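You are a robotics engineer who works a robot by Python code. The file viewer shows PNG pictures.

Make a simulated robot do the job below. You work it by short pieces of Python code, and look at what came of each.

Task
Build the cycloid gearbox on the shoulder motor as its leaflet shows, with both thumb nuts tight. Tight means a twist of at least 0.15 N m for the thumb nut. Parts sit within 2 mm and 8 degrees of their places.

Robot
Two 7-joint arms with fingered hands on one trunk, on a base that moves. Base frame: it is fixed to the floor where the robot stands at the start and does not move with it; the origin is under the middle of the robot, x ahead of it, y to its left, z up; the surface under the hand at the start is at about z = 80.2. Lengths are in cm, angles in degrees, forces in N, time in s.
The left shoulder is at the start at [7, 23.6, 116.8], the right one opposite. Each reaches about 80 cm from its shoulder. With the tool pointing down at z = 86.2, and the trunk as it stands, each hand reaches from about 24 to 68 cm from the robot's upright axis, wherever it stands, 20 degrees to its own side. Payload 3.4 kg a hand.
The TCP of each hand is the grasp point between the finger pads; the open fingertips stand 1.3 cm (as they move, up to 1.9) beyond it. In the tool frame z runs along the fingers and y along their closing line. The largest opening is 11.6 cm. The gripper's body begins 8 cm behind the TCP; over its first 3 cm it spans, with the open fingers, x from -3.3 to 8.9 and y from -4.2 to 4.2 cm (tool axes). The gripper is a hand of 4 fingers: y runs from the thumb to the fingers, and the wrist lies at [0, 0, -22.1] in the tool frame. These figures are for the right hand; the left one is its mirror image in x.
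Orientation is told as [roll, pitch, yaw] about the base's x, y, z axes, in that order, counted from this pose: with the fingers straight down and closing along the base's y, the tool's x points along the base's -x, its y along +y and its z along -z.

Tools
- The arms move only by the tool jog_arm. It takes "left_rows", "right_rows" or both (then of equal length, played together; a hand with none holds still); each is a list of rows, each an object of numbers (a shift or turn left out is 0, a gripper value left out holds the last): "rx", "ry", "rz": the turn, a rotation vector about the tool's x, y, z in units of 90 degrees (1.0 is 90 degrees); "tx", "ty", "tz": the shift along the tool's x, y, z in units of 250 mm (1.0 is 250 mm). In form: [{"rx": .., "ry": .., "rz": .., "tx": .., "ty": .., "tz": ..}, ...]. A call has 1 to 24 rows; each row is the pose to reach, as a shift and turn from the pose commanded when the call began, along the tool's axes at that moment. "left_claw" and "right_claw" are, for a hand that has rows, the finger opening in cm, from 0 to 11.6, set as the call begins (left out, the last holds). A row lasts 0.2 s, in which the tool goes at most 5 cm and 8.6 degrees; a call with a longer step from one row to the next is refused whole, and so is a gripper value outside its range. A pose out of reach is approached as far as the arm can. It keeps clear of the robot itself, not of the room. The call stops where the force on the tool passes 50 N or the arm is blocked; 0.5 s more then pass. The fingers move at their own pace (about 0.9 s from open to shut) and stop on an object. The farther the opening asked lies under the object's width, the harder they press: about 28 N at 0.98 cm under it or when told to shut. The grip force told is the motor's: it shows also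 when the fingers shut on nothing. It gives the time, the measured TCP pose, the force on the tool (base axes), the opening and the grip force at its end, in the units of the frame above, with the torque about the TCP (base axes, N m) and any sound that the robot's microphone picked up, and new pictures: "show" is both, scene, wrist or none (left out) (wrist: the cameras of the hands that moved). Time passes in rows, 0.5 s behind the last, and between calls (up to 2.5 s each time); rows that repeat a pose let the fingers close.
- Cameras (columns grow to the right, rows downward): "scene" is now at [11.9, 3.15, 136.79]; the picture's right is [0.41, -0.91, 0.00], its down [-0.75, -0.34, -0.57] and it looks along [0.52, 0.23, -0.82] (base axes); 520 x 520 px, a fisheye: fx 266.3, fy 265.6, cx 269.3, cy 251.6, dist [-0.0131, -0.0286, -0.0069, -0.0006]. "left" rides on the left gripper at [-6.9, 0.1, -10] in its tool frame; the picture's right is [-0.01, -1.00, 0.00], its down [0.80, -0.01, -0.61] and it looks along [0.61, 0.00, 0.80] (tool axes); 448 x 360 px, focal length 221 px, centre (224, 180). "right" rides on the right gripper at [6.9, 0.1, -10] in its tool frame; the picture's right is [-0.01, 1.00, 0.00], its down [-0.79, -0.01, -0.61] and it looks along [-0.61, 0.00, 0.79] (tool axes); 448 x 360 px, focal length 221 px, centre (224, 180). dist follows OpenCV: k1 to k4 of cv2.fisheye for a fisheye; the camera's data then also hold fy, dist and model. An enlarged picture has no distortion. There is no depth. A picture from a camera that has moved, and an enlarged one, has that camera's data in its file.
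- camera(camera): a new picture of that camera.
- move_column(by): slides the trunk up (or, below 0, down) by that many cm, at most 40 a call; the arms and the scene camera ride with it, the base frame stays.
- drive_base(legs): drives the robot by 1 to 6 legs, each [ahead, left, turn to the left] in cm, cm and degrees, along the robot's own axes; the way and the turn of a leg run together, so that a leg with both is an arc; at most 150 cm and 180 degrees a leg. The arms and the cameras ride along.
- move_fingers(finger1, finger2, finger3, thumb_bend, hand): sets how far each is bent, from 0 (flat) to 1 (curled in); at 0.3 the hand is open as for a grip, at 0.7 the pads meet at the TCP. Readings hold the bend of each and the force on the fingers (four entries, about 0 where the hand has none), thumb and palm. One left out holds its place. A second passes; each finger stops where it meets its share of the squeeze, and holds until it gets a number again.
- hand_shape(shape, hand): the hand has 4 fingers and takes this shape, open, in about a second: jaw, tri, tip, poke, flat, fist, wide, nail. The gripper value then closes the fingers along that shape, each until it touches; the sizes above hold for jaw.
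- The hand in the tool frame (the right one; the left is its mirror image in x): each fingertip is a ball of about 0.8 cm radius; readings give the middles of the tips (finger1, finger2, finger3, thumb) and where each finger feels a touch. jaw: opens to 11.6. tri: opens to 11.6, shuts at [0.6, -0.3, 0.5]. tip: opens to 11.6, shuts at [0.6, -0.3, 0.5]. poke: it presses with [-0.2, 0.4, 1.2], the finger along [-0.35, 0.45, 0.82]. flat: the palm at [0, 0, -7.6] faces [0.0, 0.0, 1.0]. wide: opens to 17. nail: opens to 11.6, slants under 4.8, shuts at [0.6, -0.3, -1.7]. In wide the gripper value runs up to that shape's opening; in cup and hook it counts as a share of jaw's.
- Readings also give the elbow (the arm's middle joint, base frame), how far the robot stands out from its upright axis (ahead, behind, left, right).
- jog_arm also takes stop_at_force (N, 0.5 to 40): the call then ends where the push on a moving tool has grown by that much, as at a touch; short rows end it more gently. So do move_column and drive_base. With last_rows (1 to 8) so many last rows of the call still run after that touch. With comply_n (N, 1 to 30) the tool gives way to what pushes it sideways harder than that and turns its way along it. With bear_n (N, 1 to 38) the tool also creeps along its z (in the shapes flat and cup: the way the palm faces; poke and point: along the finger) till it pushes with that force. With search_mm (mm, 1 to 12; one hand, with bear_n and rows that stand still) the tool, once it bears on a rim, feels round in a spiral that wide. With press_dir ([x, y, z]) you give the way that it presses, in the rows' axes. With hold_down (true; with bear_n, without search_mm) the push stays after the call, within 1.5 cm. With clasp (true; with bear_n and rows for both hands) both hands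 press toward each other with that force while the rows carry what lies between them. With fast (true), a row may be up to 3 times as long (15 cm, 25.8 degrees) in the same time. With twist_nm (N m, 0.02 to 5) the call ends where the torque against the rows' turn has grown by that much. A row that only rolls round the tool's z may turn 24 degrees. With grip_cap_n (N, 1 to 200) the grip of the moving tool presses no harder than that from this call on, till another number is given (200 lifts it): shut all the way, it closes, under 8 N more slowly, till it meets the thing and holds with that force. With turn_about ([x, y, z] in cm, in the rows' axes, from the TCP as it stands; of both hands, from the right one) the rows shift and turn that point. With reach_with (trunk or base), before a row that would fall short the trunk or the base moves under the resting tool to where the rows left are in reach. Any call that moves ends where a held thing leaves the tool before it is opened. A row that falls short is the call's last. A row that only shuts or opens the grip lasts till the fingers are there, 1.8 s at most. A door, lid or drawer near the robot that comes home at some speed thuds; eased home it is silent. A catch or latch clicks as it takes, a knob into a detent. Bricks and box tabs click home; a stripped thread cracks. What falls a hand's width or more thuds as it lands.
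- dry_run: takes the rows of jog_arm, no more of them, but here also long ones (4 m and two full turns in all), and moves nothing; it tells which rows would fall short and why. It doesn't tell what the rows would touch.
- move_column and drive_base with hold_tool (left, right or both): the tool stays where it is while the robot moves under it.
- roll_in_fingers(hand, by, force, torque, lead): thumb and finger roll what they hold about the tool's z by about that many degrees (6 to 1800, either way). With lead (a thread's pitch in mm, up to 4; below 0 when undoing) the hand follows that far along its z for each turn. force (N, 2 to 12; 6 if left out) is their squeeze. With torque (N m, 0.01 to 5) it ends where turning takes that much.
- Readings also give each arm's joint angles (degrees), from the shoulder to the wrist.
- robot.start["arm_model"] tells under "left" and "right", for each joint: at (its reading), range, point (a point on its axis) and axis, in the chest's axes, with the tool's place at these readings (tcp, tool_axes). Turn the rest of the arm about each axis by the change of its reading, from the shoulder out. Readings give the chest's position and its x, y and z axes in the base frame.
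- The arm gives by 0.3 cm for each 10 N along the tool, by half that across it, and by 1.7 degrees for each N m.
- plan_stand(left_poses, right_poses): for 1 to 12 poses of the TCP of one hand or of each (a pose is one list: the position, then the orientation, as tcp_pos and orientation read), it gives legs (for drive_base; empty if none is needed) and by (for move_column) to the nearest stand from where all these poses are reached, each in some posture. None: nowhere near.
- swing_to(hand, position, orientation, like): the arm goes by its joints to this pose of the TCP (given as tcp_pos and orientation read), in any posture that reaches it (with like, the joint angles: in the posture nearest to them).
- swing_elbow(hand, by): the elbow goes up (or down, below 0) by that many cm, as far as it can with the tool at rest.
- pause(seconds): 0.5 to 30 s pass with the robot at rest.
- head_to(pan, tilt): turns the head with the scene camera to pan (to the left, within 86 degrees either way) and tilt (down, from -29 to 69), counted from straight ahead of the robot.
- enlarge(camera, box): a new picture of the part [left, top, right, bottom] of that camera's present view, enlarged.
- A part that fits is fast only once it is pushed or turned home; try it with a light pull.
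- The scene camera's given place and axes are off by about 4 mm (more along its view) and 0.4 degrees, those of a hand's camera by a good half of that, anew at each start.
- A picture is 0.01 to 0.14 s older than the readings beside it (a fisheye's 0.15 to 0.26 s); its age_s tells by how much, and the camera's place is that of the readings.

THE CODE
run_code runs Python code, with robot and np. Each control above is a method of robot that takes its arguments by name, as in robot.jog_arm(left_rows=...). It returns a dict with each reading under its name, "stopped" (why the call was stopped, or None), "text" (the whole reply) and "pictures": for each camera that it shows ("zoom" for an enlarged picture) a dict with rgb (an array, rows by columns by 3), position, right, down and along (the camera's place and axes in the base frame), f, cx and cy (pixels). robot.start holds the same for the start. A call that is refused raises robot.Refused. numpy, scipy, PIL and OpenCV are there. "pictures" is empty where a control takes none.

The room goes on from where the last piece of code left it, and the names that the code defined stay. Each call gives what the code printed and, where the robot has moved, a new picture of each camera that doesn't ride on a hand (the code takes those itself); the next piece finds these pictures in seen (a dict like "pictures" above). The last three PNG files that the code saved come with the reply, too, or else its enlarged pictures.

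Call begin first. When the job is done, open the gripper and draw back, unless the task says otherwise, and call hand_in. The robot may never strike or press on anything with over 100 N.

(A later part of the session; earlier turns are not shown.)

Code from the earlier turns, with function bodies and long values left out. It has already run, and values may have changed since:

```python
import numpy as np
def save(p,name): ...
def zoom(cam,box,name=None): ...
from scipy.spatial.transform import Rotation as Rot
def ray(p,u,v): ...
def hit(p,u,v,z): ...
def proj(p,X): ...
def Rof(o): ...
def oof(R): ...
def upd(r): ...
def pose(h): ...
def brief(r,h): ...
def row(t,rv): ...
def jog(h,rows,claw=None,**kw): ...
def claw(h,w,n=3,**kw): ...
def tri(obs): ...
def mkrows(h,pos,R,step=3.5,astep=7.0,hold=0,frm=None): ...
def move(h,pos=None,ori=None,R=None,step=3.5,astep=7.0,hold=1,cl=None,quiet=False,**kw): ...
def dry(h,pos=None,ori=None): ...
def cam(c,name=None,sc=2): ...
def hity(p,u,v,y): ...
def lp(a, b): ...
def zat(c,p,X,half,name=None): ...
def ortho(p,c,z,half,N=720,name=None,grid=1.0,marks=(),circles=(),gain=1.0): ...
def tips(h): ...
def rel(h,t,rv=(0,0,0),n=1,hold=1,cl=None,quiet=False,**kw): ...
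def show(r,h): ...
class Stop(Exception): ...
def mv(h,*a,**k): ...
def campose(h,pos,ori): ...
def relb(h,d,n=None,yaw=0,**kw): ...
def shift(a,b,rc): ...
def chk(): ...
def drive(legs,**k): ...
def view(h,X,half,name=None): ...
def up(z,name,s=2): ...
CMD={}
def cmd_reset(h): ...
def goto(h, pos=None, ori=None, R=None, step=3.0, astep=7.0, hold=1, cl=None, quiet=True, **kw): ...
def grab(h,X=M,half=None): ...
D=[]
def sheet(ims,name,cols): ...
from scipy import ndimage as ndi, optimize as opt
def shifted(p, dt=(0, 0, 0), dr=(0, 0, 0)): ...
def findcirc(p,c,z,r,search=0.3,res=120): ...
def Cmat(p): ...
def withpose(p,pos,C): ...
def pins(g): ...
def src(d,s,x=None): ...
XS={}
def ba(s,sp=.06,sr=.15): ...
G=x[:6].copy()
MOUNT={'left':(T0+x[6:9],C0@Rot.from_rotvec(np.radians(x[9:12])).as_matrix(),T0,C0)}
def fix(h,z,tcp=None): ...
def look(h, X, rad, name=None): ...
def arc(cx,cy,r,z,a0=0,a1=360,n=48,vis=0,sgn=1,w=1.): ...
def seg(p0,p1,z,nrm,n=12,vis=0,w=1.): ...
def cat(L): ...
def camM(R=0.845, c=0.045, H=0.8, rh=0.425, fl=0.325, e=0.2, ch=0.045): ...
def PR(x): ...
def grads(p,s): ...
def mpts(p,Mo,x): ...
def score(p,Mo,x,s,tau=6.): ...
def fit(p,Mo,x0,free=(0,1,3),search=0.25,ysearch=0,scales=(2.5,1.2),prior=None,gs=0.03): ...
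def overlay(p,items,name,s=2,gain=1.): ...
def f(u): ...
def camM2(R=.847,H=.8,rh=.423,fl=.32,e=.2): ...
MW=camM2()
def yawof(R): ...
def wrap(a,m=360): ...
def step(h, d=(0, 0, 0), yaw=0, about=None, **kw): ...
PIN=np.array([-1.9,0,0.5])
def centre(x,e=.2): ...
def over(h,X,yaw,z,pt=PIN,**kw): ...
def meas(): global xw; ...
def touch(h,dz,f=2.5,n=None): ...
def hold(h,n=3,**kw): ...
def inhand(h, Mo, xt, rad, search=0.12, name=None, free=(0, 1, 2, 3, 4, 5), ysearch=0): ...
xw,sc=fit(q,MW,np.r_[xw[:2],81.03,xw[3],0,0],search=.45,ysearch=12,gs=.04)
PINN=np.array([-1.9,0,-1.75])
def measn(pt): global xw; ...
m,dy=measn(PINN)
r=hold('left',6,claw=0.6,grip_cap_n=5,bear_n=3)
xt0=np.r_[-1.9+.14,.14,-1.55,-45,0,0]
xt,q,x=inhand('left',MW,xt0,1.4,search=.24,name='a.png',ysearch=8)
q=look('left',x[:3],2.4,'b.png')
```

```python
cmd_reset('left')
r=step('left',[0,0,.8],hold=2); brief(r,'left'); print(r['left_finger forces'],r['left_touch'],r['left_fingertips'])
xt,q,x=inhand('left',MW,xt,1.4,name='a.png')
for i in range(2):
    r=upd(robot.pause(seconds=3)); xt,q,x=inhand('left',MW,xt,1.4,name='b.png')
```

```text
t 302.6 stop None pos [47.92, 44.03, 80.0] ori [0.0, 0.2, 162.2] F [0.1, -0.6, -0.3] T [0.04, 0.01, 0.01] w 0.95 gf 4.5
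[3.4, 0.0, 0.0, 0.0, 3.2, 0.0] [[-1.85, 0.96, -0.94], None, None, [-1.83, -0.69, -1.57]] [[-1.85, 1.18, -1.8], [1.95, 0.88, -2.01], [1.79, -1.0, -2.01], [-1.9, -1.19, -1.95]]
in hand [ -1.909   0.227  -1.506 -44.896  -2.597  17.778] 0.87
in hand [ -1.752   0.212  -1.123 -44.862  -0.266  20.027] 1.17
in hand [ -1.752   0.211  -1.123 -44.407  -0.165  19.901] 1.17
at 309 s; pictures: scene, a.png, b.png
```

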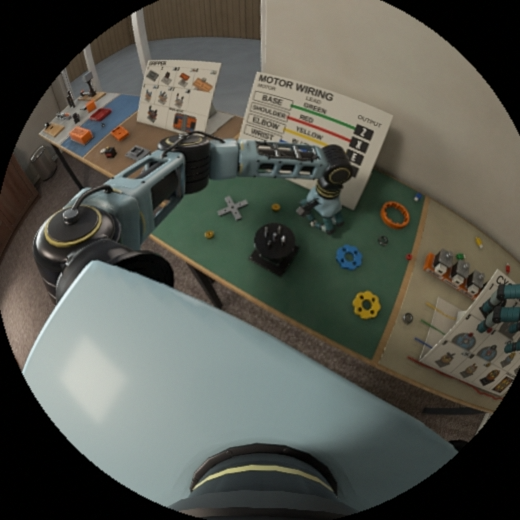

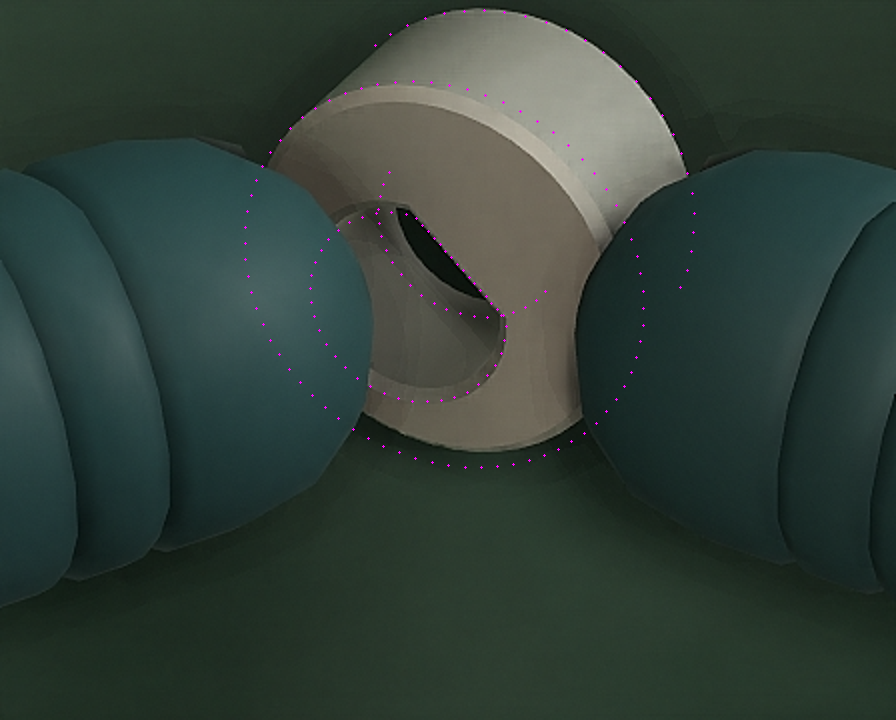

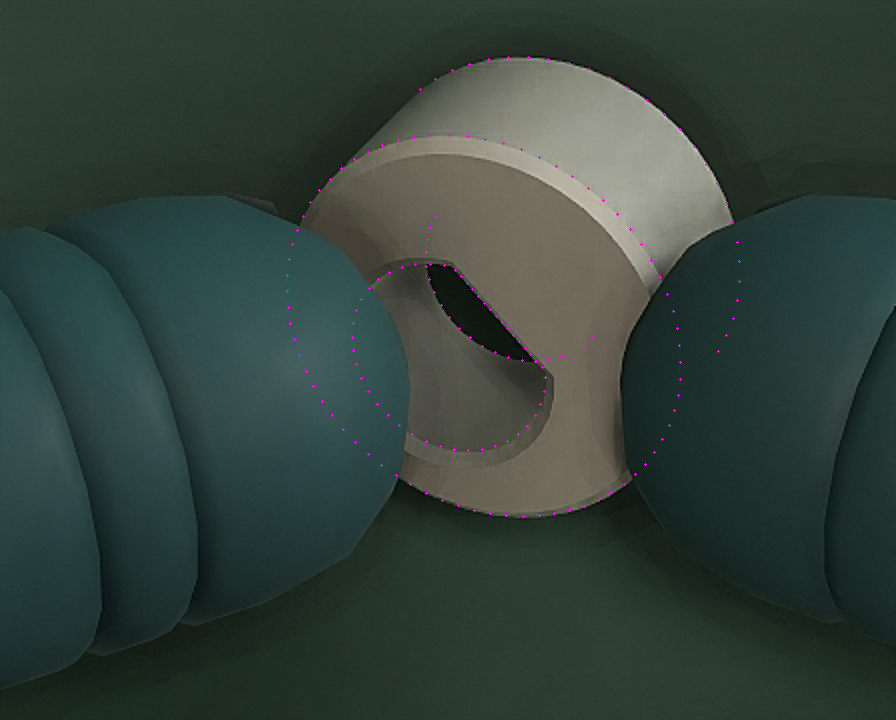

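```python
r=touch('left',0.6,f=1.5); brief(r,'left')
r=hold('left',4,claw=2.7)
cmd_reset('left'); step('left',[0,0,4.0])
r=upd(robot.hand_shape(shape='jaw',hand='left')); r=hold('left',4,claw=2.4); print(r['left_fingertips'])
q=look('left',centre(xw),1.8); xw,sc=fit(q,MW,np.r_[xw[:2],81.03,xw[3],0,0],search=.6,ysearch=12,gs=.04); print(xw.round(2),sc)
overlay(q,[(MW,xw)],'a.png')
```

```text
t 309.7 stop stopped in row 3 (left hand): the force on the tool changed by as much as was asked; the commanded pose now lies on the row's line, as far along as the tool got pos [47.93, 44.05, 80.0] ori [0.0, 0.2, 162.2] F [0.1, 0.7, 0.5] T [0.0, -0.02, 0.01] w 0.83 gf 4.7
t 309.7 stop stopped in row 3 (left hand): the force on the tool changed by as much as was asked; the commanded pose now lies on the row's line, as far along as the tool got pos [47.93, 44.05, 80.0] ori [0.0, 0.2, 162.2] F [0.1, 0.7, 0.5] T [0.0, -0.02, 0.01] w 0.83 gf 4.7
[[-1.91, 2.03, 0.46], [1.88, 2.01, 0.54], [1.91, -1.96, 0.55], [-1.96, -2.0, 0.51]]
[ 46.12  44.49  81.03 117.7    0.     0.  ] 2.0934701007503627
at 316 s; pictures: scene, a.png
```

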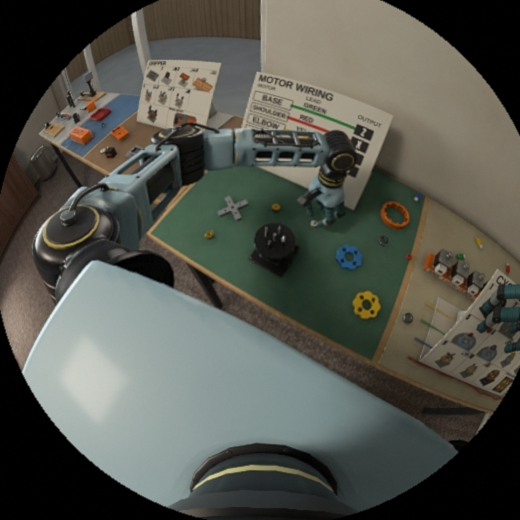

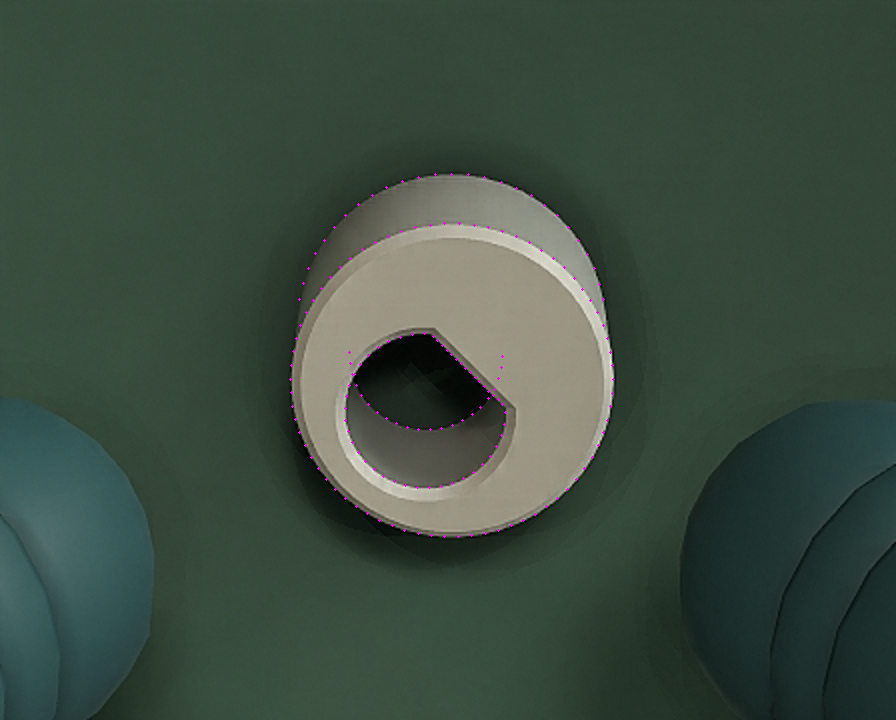

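```python
def st(r,h='left'):
    print('z',r[h+'_tcp_pos'][2],'Fz',r.get(h+'_mean force',r[h+'_wrist_force']),'w',r[h+'_grip_width'],'gf',r[h+'_gripper_force'],'ff',r[h+'_finger forces'],'\n   tips',r[h+'_fingertips'],'\n   touch',r.get(h+'_touch'))
over('left',centre(xw),xw[3]+45,83.0,step=1)
for dz in [-.7,-.4,-.2]:
    m,dy=measn(PIN); print(m.round(3),dy)
    step('left',[-.8*m[0],-.8*m[1],dz])
r=touch('left',1.0)
r=hold('left',6,bear_n=3); st(r); print(measn(PIN))
r=hold('left',6,bear_n=8); st(r); print(measn(PIN))
r=hold('left',6,claw=1.3,grip_cap_n=2,bear_n=8); st(r)
xt0=np.r_[-1.9+.14,.14,.6,-45,0,0]
xt,q,x=inhand('left',MW,xt0,1.4,search=.24,name='a.png',ysearch=8)
r=hold('left',8,bear_n=10); st(r)
xt,q,x=inhand('left',MW,xt,1.4,name='b.png')
```

```text
[-0.195 -0.063  1.587] 0.24672785424547783
[-0.042  0.08   0.859] -0.09598840152489174
[0.061 0.042 0.406] 0.07601454969673682
t 319.4 stop stopped in row 3 (left hand): the force on the tool changed by as much as was asked; the commanded pose now lies on the row's line, as far along as the tool got pos [47.93, 44.12, 81.72] ori [0.0, -0.5, 162.8] F [-0.6, 0.1, 0.3] T [0.01, 0.02, -0.02] w 2.37 gf 0.1
z 81.69 Fz [0.33, 0.62, 2.79] w 2.37 gf 0.0 ff [0.0, 0.7, 3.1, 0.1, 0.0, 0.1] 
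   tips [[-1.91, 2.03, 0.46], [1.88, 2.01, 0.54], [1.91, -1.96, 0.55], [-1.96, -2.0, 0.51]] 
   touch [None, [2.2, 2.19, 1.42], [2.07, -2.22, 1.36], None]
(array([-0.02892972, -0.0193605 ,  0.16257387]), np.float64(0.04877774632157639))
z 81.69 Fz [0.08, 1.15, 6.74] w 2.41 gf 0.1 ff [0.2, 4.6, 1.6, 0.1, 0.6, 0.0] 
   tips [[-1.91, 2.03, 0.46], [1.88, 2.01, 0.54], [1.91, -1.96, 0.55], [-1.96, -2.0, 0.51]] 
   touch [None, [1.92, 2.06, 1.34], [1.92, -2.15, 1.45], [-1.7, -2.16, 1.43]]
(array([-0.03103286, -0.04046714,  0.13974632]), np.float64(0.28440894532121774))
z 81.57 Fz [-0.41, -1.95, 7.12] w 1.65 gf 2.2 ff [4.0, 3.2, 0.5, 0.0, 1.8, 0.1] 
   tips [[-1.89, 1.66, 0.39], [1.91, 1.41, 0.34], [1.9, -1.2, 0.35], [-1.94, -1.52, 0.42]] 
   touch [[-1.73, 1.5, 1.21], [1.9, 1.49, 1.36], [1.99, -1.38, 1.29], [-1.86, -1.1, 0.93]]
in hand [ -1.763   0.162   0.598 -44.876  -0.128   0.919] 1.74
z 81.56 Fz [0.13, -1.09, 9.87] w 1.66 gf 2.0 ff [4.3, 4.2, 0.8, 0.0, 3.5, 0.1] 
   tips [[-1.88, 1.5, 0.45], [1.91, 1.41, 0.34], [1.9, -1.2, 0.35], [-1.94, -1.52, 0.42]] 
   touch [[-1.84, 1.54, 1.1], [1.91, 1.52, 1.28], [1.85, -1.51, 1.34], [-1.81, -1.44, 1.06]]
in hand [ -1.772   0.141   0.564 -44.759  -0.136   0.538] 1.71
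at 325 s; pictures: scene, a.png, b.png
```

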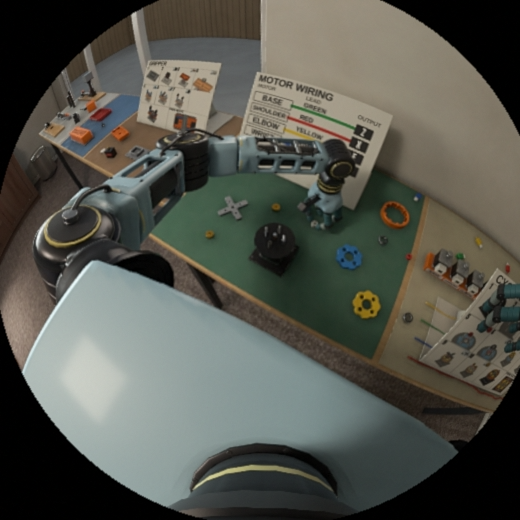

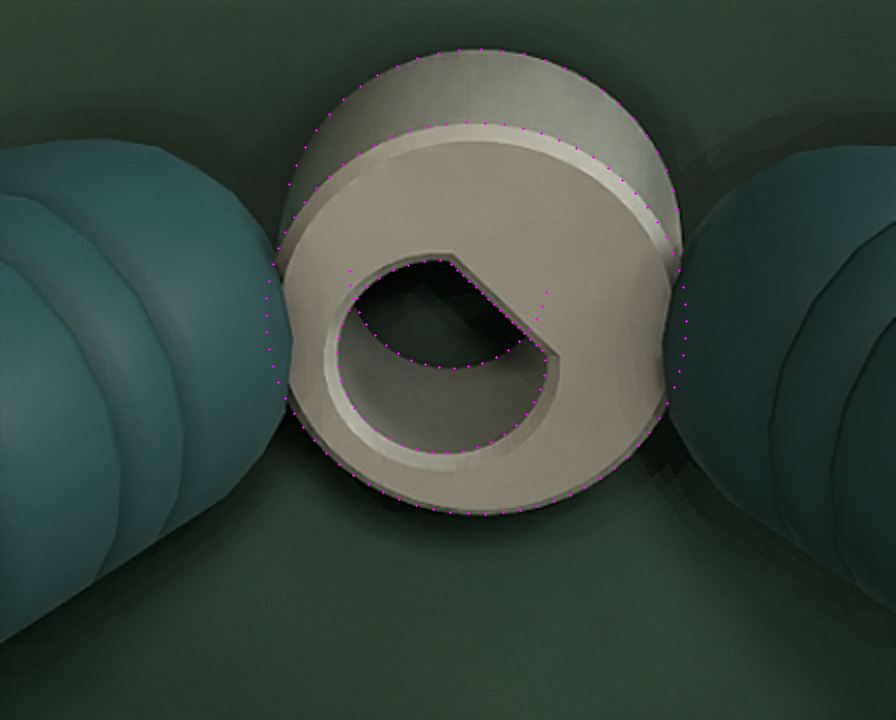

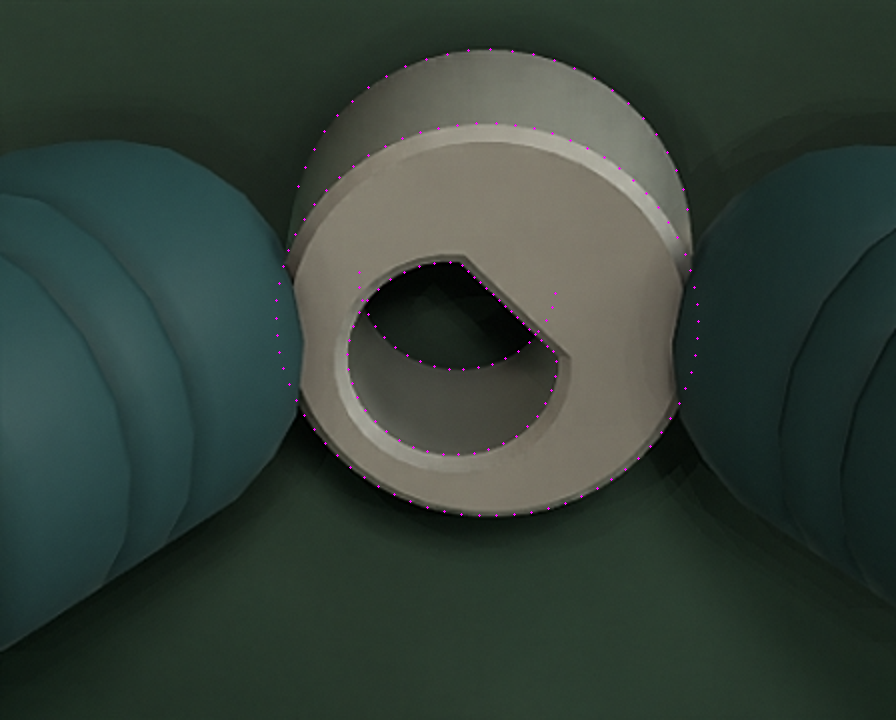

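```python
cmd_reset('left')
r=step('left',[0,0,.8],hold=2); st(r)
xt,q,x=inhand('left',MW,xt,1.4,name='a.png')
for i in range(3):
    r=upd(robot.pause(seconds=3)); xt,q,x=inhand('left',MW,xt,1.4,name='b.png')
st(r)
```

```text
z 81.99 Fz [-0.24, 0.45, -0.19] w 1.62 gf 1.7 ff [1.0, 0.0, 0.1, 0.1, 1.1, 0.1] 
   tips [[-1.88, 1.5, 0.45], [1.91, 1.35, 0.35], [1.9, -1.2, 0.35], [-1.94, -1.52, 0.42]] 
   touch [[-1.88, 0.86, 0.46], None, None, [-1.86, -0.83, 0.51]]
in hand [-1.7660e+00  1.4100e-01  6.0900e-01 -4.4806e+01 -4.4000e-02  1.5190e+00] 1.63
in hand [ -1.771   0.14    0.595 -44.733  -0.06    1.496] 1.65
in hand [ -1.771   0.14    0.593 -44.734  -0.05    1.538] 1.63
in hand [ -1.77    0.14    0.598 -45.012  -0.052   1.548] 1.63
z 81.96 Fz [0.01, -0.14, -0.01] w 1.62 gf 2.4 ff [1.1, 0.0, 0.0, 0.0, 1.1, 0.1] 
   tips [[-1.88, 1.5, 0.45], [1.91, 1.35, 0.35], [1.9, -1.2, 0.35], [-1.94, -1.52, 0.42]] 
   touch [[-1.92, 0.72, 0.55], None, None, [-1.83, -0.83, 0.46]]
at 335 s; pictures: scene, a.png, b.png
```

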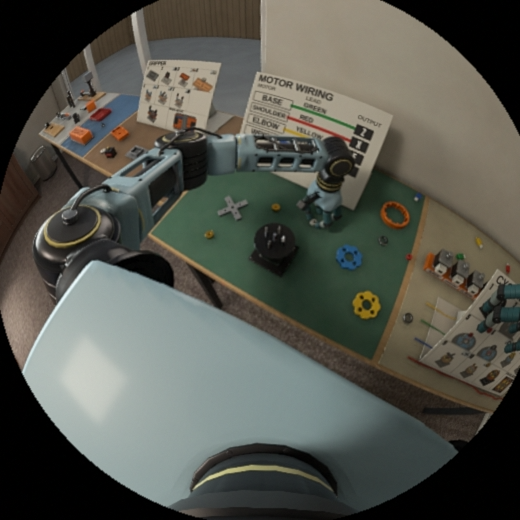

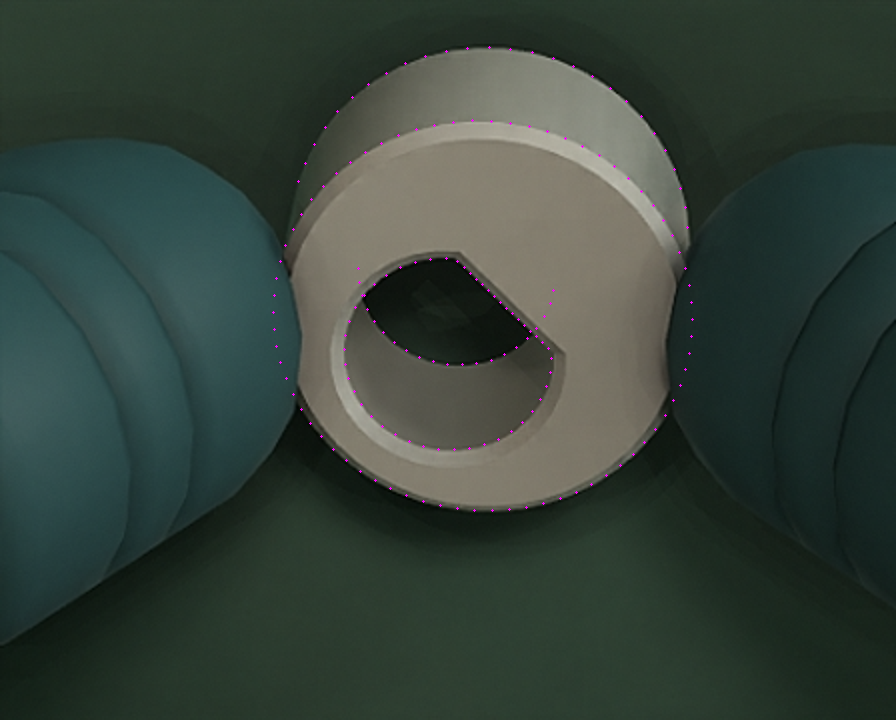

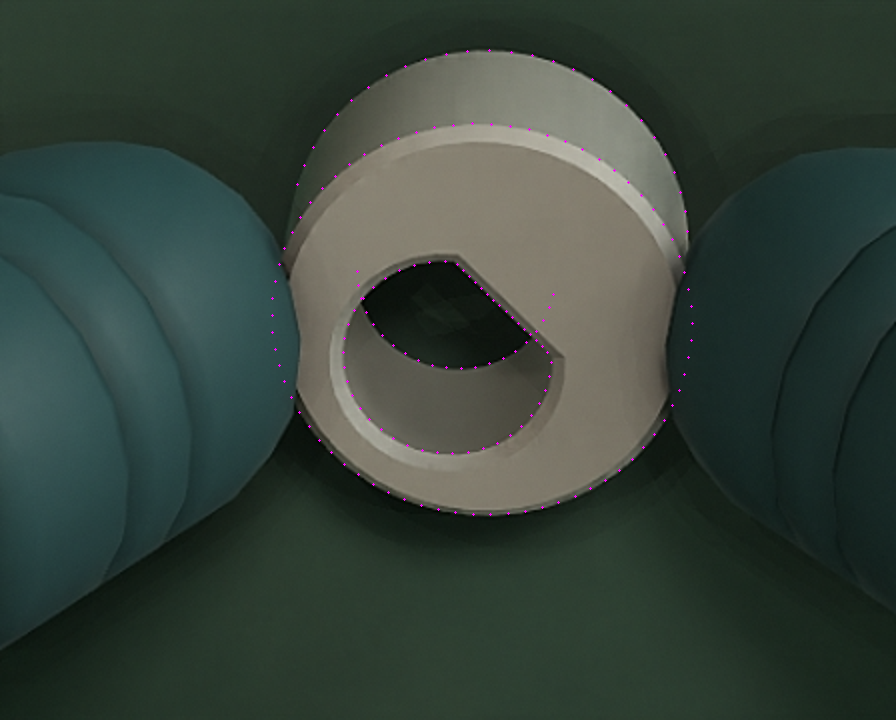

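```python
x=XS[('cam','tcp')]; QS=[]
for i,d in enumerate(D):
    pp=[src(d,k) for k in ('cam','tcp')]; p=np.mean([a for a,b in pp],0); R=Rot.from_matrix([b for a,b in pp]).mean().as_matrix()
    e=x[12+6*i:18+6*i]; R=Rot.from_rotvec(np.radians(e[3:])).as_matrix()@R; p=p+e[:3]
    QS.append(withpose(d,p+R@MOUNT['left'][0],R@MOUNT['left'][1]))
xm=np.array([G[0],G[1],G[4],G[2],0,0])  # origin: shaft axis at the short pins' tips
print(xm,G)
def scan(mk,A,B,views=QS,s=1.0,x_=xm,top=4):
    Sx=np.array([[np.mean([score(q,mk(a,b),x_,s) for q in views]) for b in B] for a in A])
    mx=(ndi.maximum_filter(Sx,3)==Sx); idx=np.argwhere(mx); idx=sorted(idx,key=lambda k:-Sx[k[0],k[1]])[:top]
    return [(round(A[i],3),round(B[j],3),round(Sx[i,j],2)) for i,j in idx]
vs=QS[::2]
print('plate r,z',scan(lambda r,z:arc(0,0,r,z,n=90),np.arange(4.4,5.1,.02),np.arange(-2.8,-1.9,.03),vs))
rho=G[3]; PXY=[(rho,0),(0,rho),(0,-rho),(-rho,0)]
print('shoulder r,z',scan(lambda r,z:cat([arc(a,b,r,z,n=24) for a,b in PXY]),np.arange(.24,.42,.01),np.arange(-.9,-.3,.02),vs))
print('shaft r,z',scan(lambda r,z:arc(0,0,r,z,-45,225,n=32),np.arange(.25,.45,.01),np.arange(-.6,.1,.02),vs))
print('short tip',scan(lambda r,z:cat([arc(a,b,r,z,n=24) for a,b in (PXY[0],PXY[3])]),np.arange(.09,.26,.01),np.arange(-.3,.1,.02),vs))
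print('long tip',scan(lambda r,z:cat([arc(a,b,r,z,n=24) for a,b in PXY[1:3]]),np.arange(.09,.3,.01),np.arange(.6,1.05,.02),vs))
print('pin foot',scan(lambda r,z:cat([arc(a,b,r,z,n=24,vis=1) for a,b in PXY]),np.arange(.3,.4,.01),np.arange(-2.8,-1.9,.03),vs))
```

```text
[32.55767572 48.58624354 89.62740924  4.22092051  0.          0.        ] [32.55767572 48.58624354  4.22092051  2.25451929 89.62740924 90.52721274]
plate r,z [(np.float64(4.72), np.float64(-2.56), np.float64(0.43)), (np.float64(4.74), np.float64(-2.62), np.float64(0.42)), (np.float64(4.82), np.float64(-2.71), np.float64(0.38)), (np.float64(4.48), np.float64(-2.8), np.float64(0.04))]
shoulder r,z [(np.float64(0.35), np.float64(-0.76), np.float64(1.57)), (np.float64(0.24), np.float64(-0.7), np.float64(1.07)), (np.float64(0.25), np.float64(-0.66), np.float64(1.07)), (np.float64(0.28), np.float64(-0.3), np.float64(0.98))]
shaft r,z [(np.float64(0.4), np.float64(-0.3), np.float64(2.01)), (np.float64(0.32), np.float64(-0.12), np.float64(1.55))]
short tip [(np.float64(0.16), np.float64(0.04), np.float64(1.51)), (np.float64(0.25), np.float64(-0.14), np.float64(1.33)), (np.float64(0.09), np.float64(-0.3), np.float64(0.8))]
long tip [(np.float64(0.15), np.float64(0.92), np.float64(1.49)), (np.float64(0.26), np.float64(0.74), np.float64(1.45)), (np.float64(0.09), np.float64(0.6), np.float64(0.53))]
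pin foot [(np.float64(0.36), np.float64(-2.59), np.float64(0.93)), (np.float64(0.37), np.float64(-2.29), np.float64(0.61))]
at 335 s; pictures: none, as the robot has not moved
```

```python
rho=2.255; PXY=[(rho,0),(0,rho),(0,-rho),(-rho,0)]
def motorM(shaft=True,shoulder=True,plate=True):
    L=[]
    for k,(a,b) in enumerate(PXY):
        lg=k in (1,2)
        L+=[arc(a,b,.15 if lg else .145,.91 if lg else .01,n=20),arc(a,b,.255 if lg else .25,.74 if lg else -.14,n=20,w=.7)]
        if shoulder: L+=[arc(a,b,.35,-.76,n=20,w=.7)]
    if shaft:
        a=np.degrees(np.arccos(.3/.4)); L+=[arc(0,0,.4,-.3,-90+a,270-a,n=32),seg((-.26,-.3),(.26,-.3),-.3,(0,-1),n=8)]
    if plate: L+=[arc(0,0,4.73,-2.59,n=90,w=.5)]
    return cat(L)
MM=motorM()
for q_ in QS[:18:3]:
    x_,sc=fit(q_,MM,xm,search=0,free=(0,1,2,3)); print((x_-xm).round(3)[:4],round(sc,2))
overlay(q_,[(MM,x_)],'c.png')
def carry(h,X,yaw,z,Mo,rad,pt=None,stp=1.2,astep=6,name=None,tol=.12):
    global xt
    pt=xt[:3] if pt is None else pt
    r=over(h,X,yaw,z,pt=pt,step=stp,astep=astep)
    xn,q,x=inhand(h,Mo,xt,rad,name=name); d=np.linalg.norm(xn[:3]-xt[:3]); xt=xn
    print('   ',r[h+'_tcp_pos'],r[h+'_finger forces'])
    if d>tol: raise Stop('slip')
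cw=centre(xw)
carry('left',cw,-150,82.6,MW,1.4)
carry('left',cw,-95,82.6,MW,1.4)
carry('left',[44,46],-40.8,82.6,MW,1.4,name='a.png')
cam('left','b.png')
```

```text
[0.005 0.002 0.005 0.105] 1.39
[ 0.001  0.002 -0.046  0.287] 1.45
[-0.006 -0.011  0.038 -0.161] 1.51
[-0.007  0.026 -0.026 -0.036] 1.58
[0.007 0.005 0.019 0.139] 1.36
[-0.011  0.035 -0.134 -0.092] 1.42
in hand [ -1.776   0.14    0.591 -45.622  -0.056   1.524] 1.65
    [47.45, 45.93, 81.97] [1.0, 0.1, 0.0, 0.0, 1.0, 0.0]
in hand [ -1.774   0.141   0.598 -45.416  -0.175   1.761] 1.57
    [46.09, 46.69, 82.12] [1.0, 0.0, 0.0, 0.0, 1.0, 0.0]
in hand [ -1.776   0.139   0.6   -45.179  -0.113   1.813] 1.57
    [42.5, 47.3, 82.21] [1.0, 0.0, 0.0, 0.0, 1.0, 0.0]
at 343 s; pictures: scene, c.png, a.png, b.png
```

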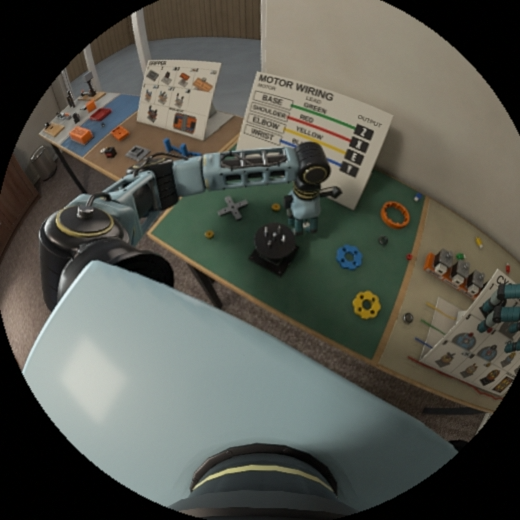

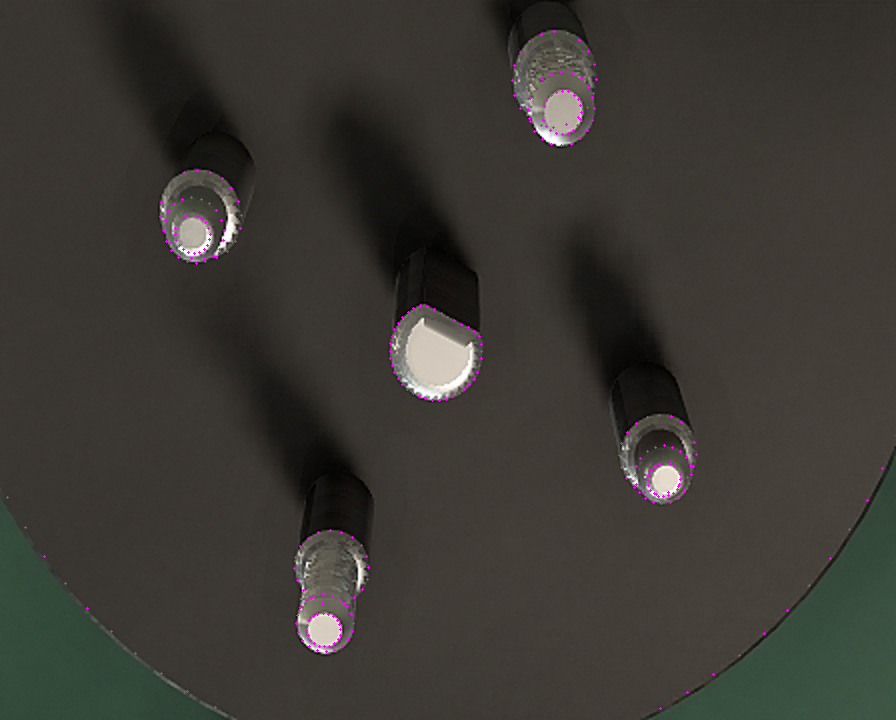

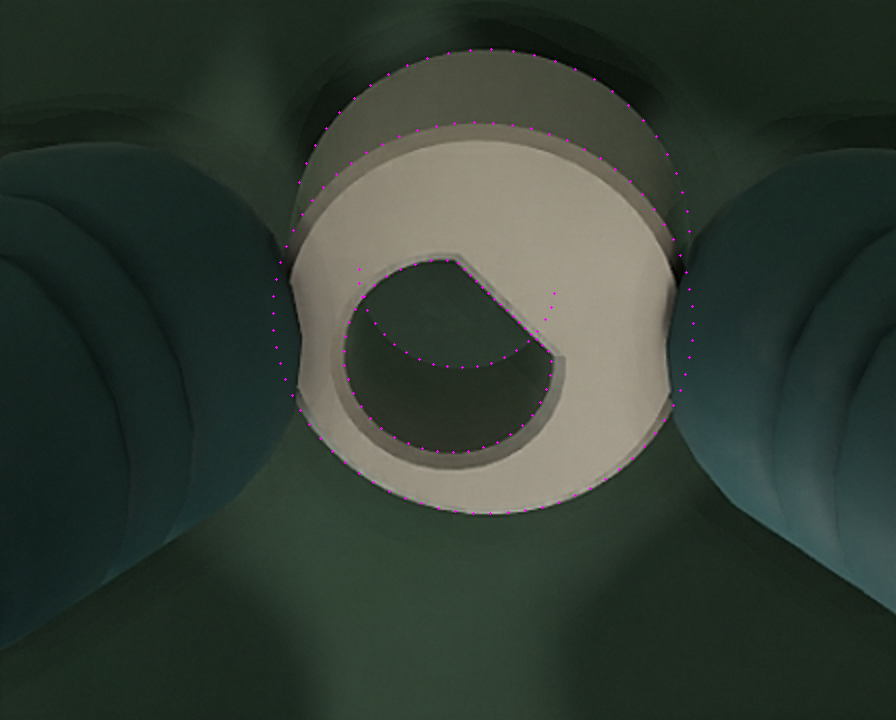

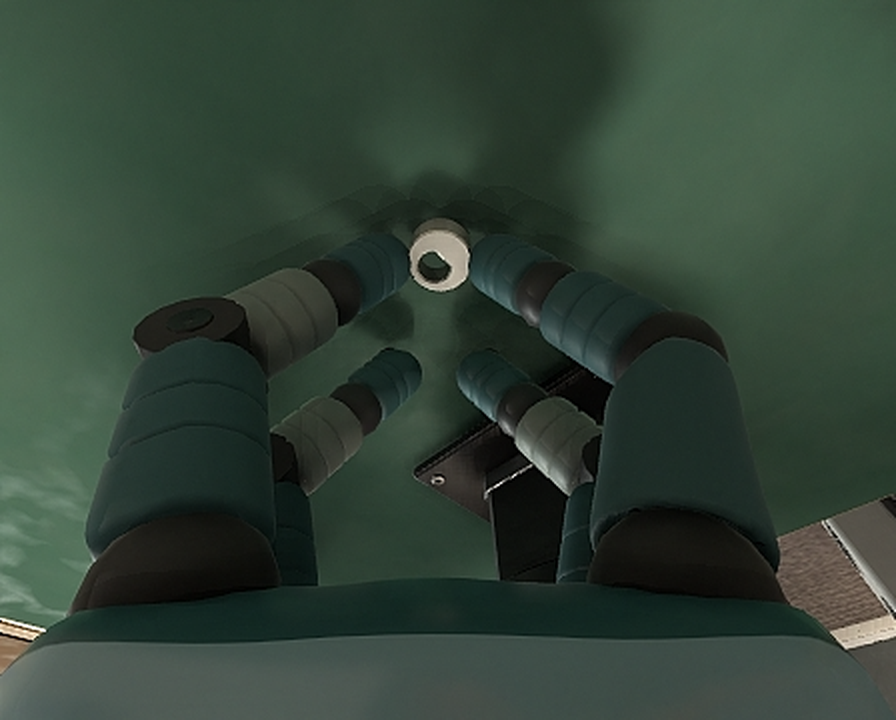

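```python
cmd_reset('left')
step('left',[1.5,-.5,.5],step=1)
step('left',[0,0,10.3],step=1.2)
xt,q,x=inhand('left',MW,xt,1.4)
carry('left',xm,-40.8,93.0,MW,1.4)
def motor(h,Mo=None,name=None,search=.3,rad=3.0,items=(),gs=.04):
    Mo=MM if Mo is None else Mo
    q=look(h,xm[:3]+[0,0,-.3],rad)
    x,sc=fit(q,Mo,xm,search=search,free=(0,1,2,3),gs=gs,scales=(2.,1.))
    if name: overlay(q,[(Mo,x)]+list(items),name)
    return x,sc,q
x_,sc,q=motor('left',name='a.png'); print(x_.round(3),sc)
cam('left','b.png')
```

```text
in hand [ -1.778   0.141   0.605 -44.75   -0.164   2.133] 1.38
in hand [ -1.771   0.102   0.63  -44.375  -0.131   0.104] 1.34
    [31.29, 49.59, 92.93] [1.0, 0.1, 0.1, 0.1, 1.2, 0.0]
[32.549 48.562 89.625  4.183  0.     0.   ] 0.7158254485840109
at 348 s; pictures: scene, a.png, b.png
```

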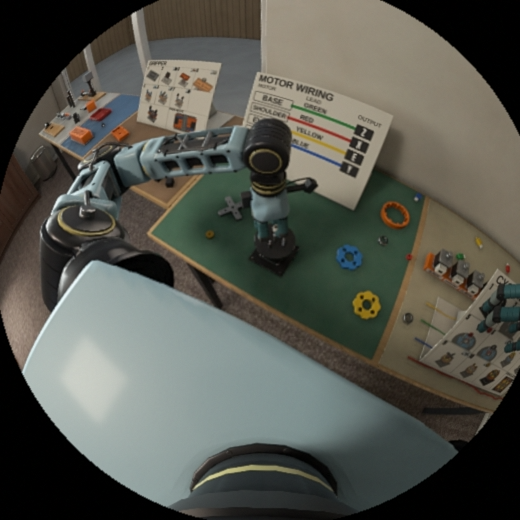

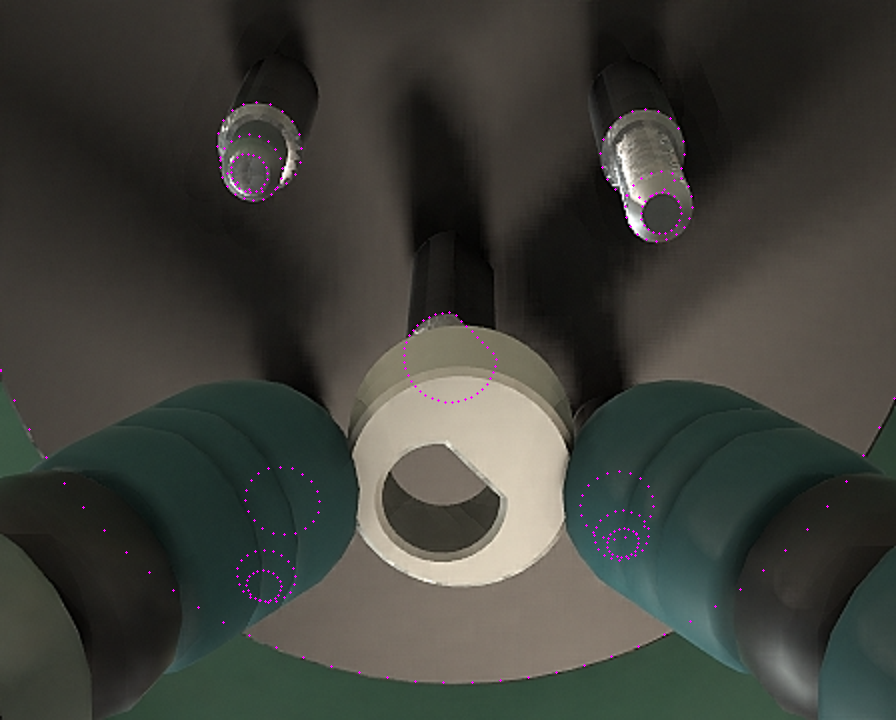

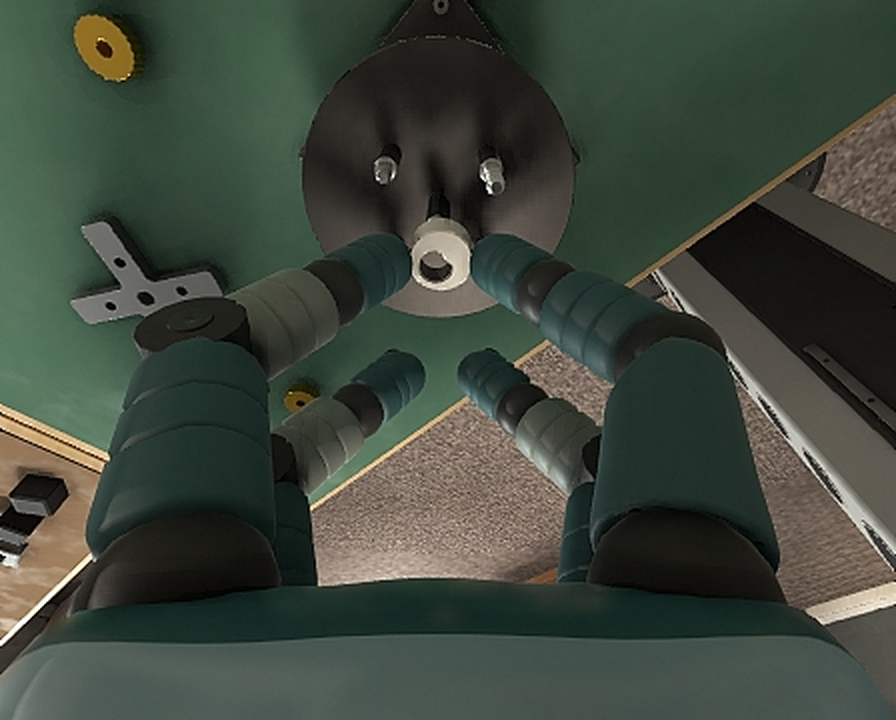

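```python
_score=score
def score(p,Mo,x,s,tau=6.):
    if isinstance(p,Multi): return sum(_score(q,Mo,x,s,tau) for q in p.l)
    return _score(p,Mo,x,s,tau)
class Multi(dict):
    def __init__(s,l): dict.__init__(s,position=l[0]['position']); s.l=l
def inhand(h,Mo,xt,rad,search=.09,name=None,ysearch=0,off=(0,0,0),pr=True,tilt=True):
    p,R=fix(h,cam(h))['tool']
    q=look(h,p+R@(xt[:3]+off),rad); p,R=q['tool']
    n=R@np.r_[np.radians(xt[4:6]),-1.]
    x0=np.r_[p+R@xt[:3],xt[3]+yawof(R),np.degrees(-n[1]),np.degrees(n[0])]
    x,sc=fit(q,Mo,x0,search=search,ysearch=ysearch,free=(0,1,2,3))
    if tilt:
        c=[fit(q,Mo,xx,search=0,free=(0,1,2,3,4,5),scales=sc_) for xx,sc_ in [(x,(2.5,1.2)),(x0,(1.2,)),(x,(1.2,))]]
        x,sc=max(c,key=lambda a:a[1])
    n=R.T@PR(x)[:,2]
    out=np.r_[R.T@(x[:3]-p),wrap(x[3]-yawof(R)),np.degrees(n[:2])]
    if name: overlay(q,[(Mo,x)],name)
    if pr: print('in hand',np.round(out,3).tolist(),round(sc,2))
    return out,q,x
np.set_printoptions(suppress=True,linewidth=160)
def motor(h,Mo=None,name=None,search=.24,rad=3.0,items=(),gs=.04,wide=5.5):
    Mo=MM if Mo is None else Mo
    q=look(h,xm[:3]+[0,0,-.5],rad); qq=Multi([q,look(h,xm[:3]+[0,0,-2],wide)]) if wide else q
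    x,sc=fit(qq,Mo,xm,search=search,free=(0,1,2,3),gs=gs,scales=(2.,1.))
    if name: overlay(q,[(Mo,x)]+list(items),name)
    return x,sc,q
def camerr(Mo,dyaw,name=None):
    global xt
    xt,q,x=inhand('left',Mo,xt,1.4)
    m,sc,q2=motor('left',name=name,items=[(Mo,x)])
    bot=x[:3]+PR(x)@[0,0,-.845]; top=m[:3]+[0,0,-.22]
    e=top-bot; ey=wrap(m[3]+dyaw-x[3]); print('   motor',(m-xm)[:4].round(3),round(sc,2),' err',e.round(3),'yaw',round(ey,1)); return e,ey
xt[5]=2.
for gap in [1.0,.5,.3,.2]:
    e,ey=camerr(MW,-90)
    step('left',[.8*e[0],.8*e[1],e[2]+gap],ey if abs(ey)>1 else 0,about=xt[:3],step=.5)
e,ey=camerr(MW,-90,'a.png')
```

```text
in hand [-1.771, 0.103, 0.63, -44.349, -0.189, 0.06] 1.35
   motor [-0.012 -0.03   0.03   0.444] 1.55  err [-0.068  0.007 -1.967] yaw -0.5
in hand [-1.774, 0.103, 0.623, -44.747, -0.231, 0.134] 1.45
   motor [ 0.028 -0.034  0.001  0.35 ] 1.71  err [-0.012 -0.057 -0.993] yaw -0.2
in hand [-1.784, 0.102, 0.603, -46.056, -0.191, -0.07] 1.46
   motor [ 0.027  0.049  0.072 -0.071] 1.99  err [ 0.009 -0.003 -0.584] yaw 0.7
in hand [-1.767, 0.104, 0.643, -44.448, -0.193, 0.116] 1.49
   motor [ 0.005  0.067  0.039 -0.088] 2.2  err [ 0.014  0.034 -0.317] yaw -0.9
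in hand [-1.772, 0.104, 0.629, -44.408, -0.162, 0.28] 1.55
   motor [ 0.012 -0.039  0.064  0.237] 2.31  err [-0.     0.123 -0.174] yaw -0.6
at 351 s; pictures: scene, a.png
```

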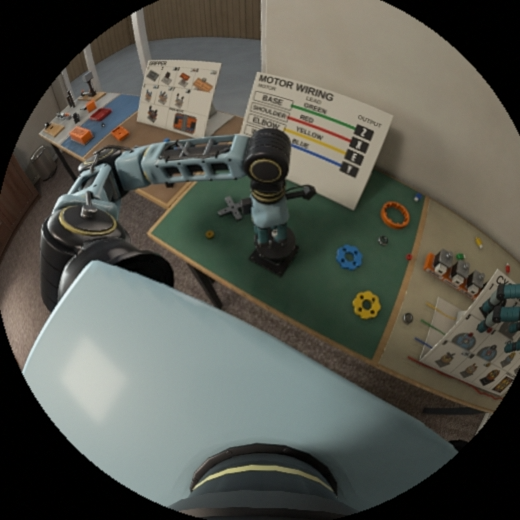

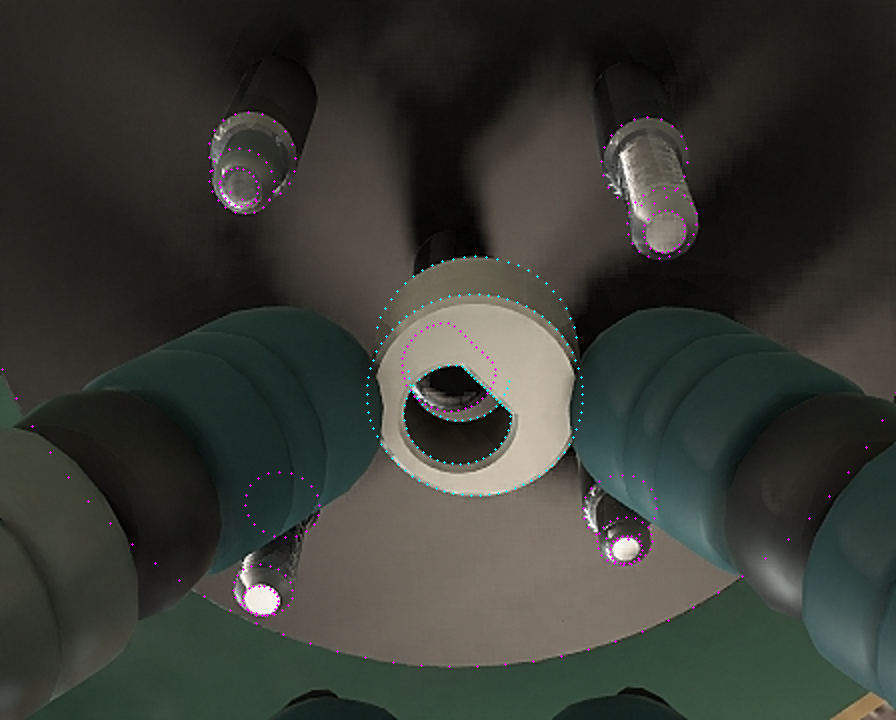

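```python
for i in range(6):
    if np.hypot(*e[:2])<.04: break
    step('left',[.6*e[0],.6*e[1],0]); e,ey=camerr(MW,-90)
for i in range(4):
    r=step('left',[.5*e[0],.5*e[1],-.15]); print(r['left_wrist_force'],r['left_finger forces'])
    z_old=xt[2]; e,ey=camerr(MW,-90,'a.png')
    if xt[2]<z_old-.08 or np.abs(xt[4:]).max()>4: print('pushed'); break
```

```text
in hand [-1.774, 0.104, 0.624, -44.631, -0.233, 0.258] 1.54
   motor [ 0.015 -0.039  0.068  0.285] 2.34  err [ 0.     0.129 -0.169] yaw -0.4
in hand [-1.775, 0.1, 0.615, -44.371, -0.257, 0.163] 1.44
   motor [0.083 0.031 0.076 0.026] 2.12  err [ 0.068 -0.117 -0.245] yaw -0.9
in hand [-1.777, 0.1, 0.613, -44.553, -0.247, 0.115] 1.49
   motor [ 0.091  0.039  0.094 -0.033] 2.19  err [ 0.095 -0.051 -0.252] yaw -0.7
in hand [-1.779, 0.1, 0.607, -44.389, -0.208, 0.162] 1.53
   motor [-0.006  0.053 -0.069 -0.061] 2.21  err [-0.031  0.084 -0.274] yaw -1.0
in hand [-1.773, 0.14, 0.68, -44.875, -0.286, 1.004] 1.52
   motor [-0.012  0.045 -0.075  0.052] 2.21  err [-0.006  0.02  -0.178] yaw -0.4
[-0.9, -0.5, 0.1] [1.4, 0.1, 0.0, 0.1, 1.4, 0.0]
in hand [-1.769, 0.164, 0.698, -44.535, -0.334, 2.407] 1.55
   motor [-0.051  0.022  0.03  -0.039] 2.27  err [-0.039 -0.053 -0.028] yaw -0.8
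[0.5, -0.2, -0.5] [1.5, 0.0, 0.0, 0.0, 1.7, 0.1]
in hand [-1.774, 0.177, 0.686, -45.167, 2.459, 4.84] 1.5
   motor [0.034 0.034 0.003 0.059] 2.21  err [-0.019 -0.016  0.095] yaw -0.0
pushed
at 355 s; pictures: scene, a.png
```

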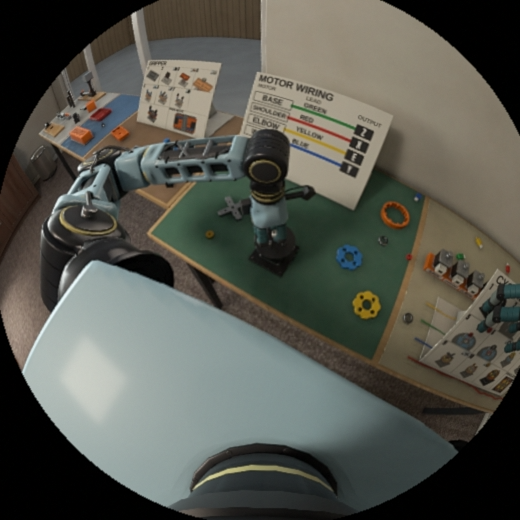

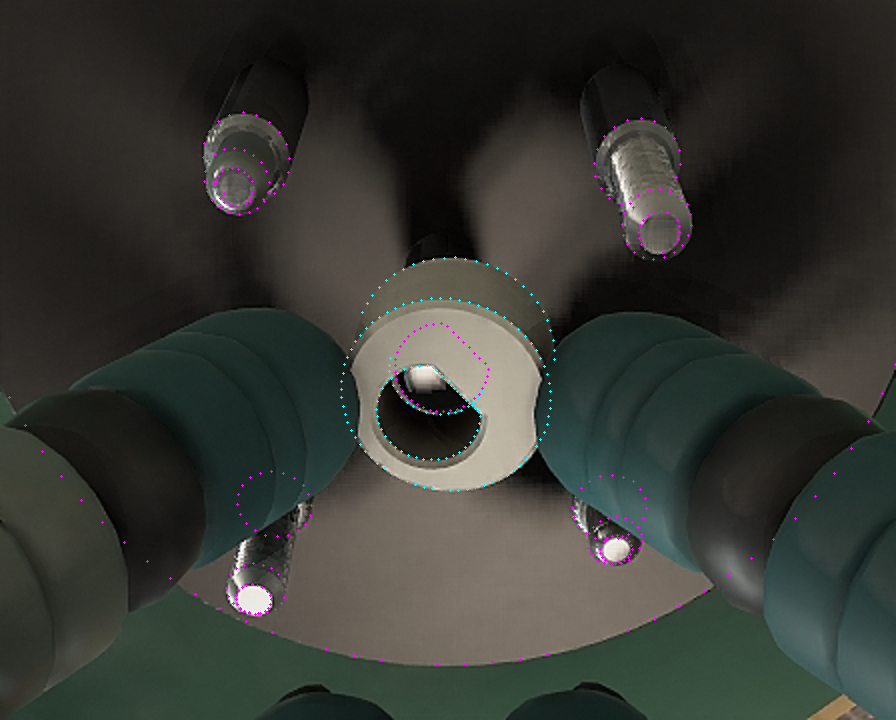

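```python
def camerr2(Mo,dyaw,name=None):
    global xt
    xt,q,x=inhand('left',Mo,xt,1.4)
    m,sc,q2=motor('left',name=name,items=[(Mo,x)])
    bot=x[:3]+PR(x)@[0,0,-.845]; top=m[:3]+[0,0,-.22]
    e=top-bot; et=top-x[:3]; ey=wrap(m[3]+dyaw-x[3]); print('   motor',(m-xm)[:4].round(3),round(sc,2),' err',e.round(3),'top',et[:2].round(3),'yaw',round(ey,1)); return e,et,ey
R=CMD['left'][1]; d=R@[-.02,-.05,0]
r=step('left',[d[0],d[1],-.25],step=.1); print(r['left_wrist_force'],r['left_finger forces'])
e,et,ey=camerr2(MW,-90,'a.png')
```

```text
[-0.2, 0.0, -0.9] [1.5, 0.1, 0.0, 0.1, 1.5, 0.0]
in hand [-1.782, 0.181, 0.687, -46.276, 1.858, 4.381] 1.53
   motor [ 0.09   0.005 -0.011  0.   ] 2.36  err [0.005 0.035 0.439] top [-0.017 -0.032] yaw 1.0
at 356 s; pictures: scene, a.png
```

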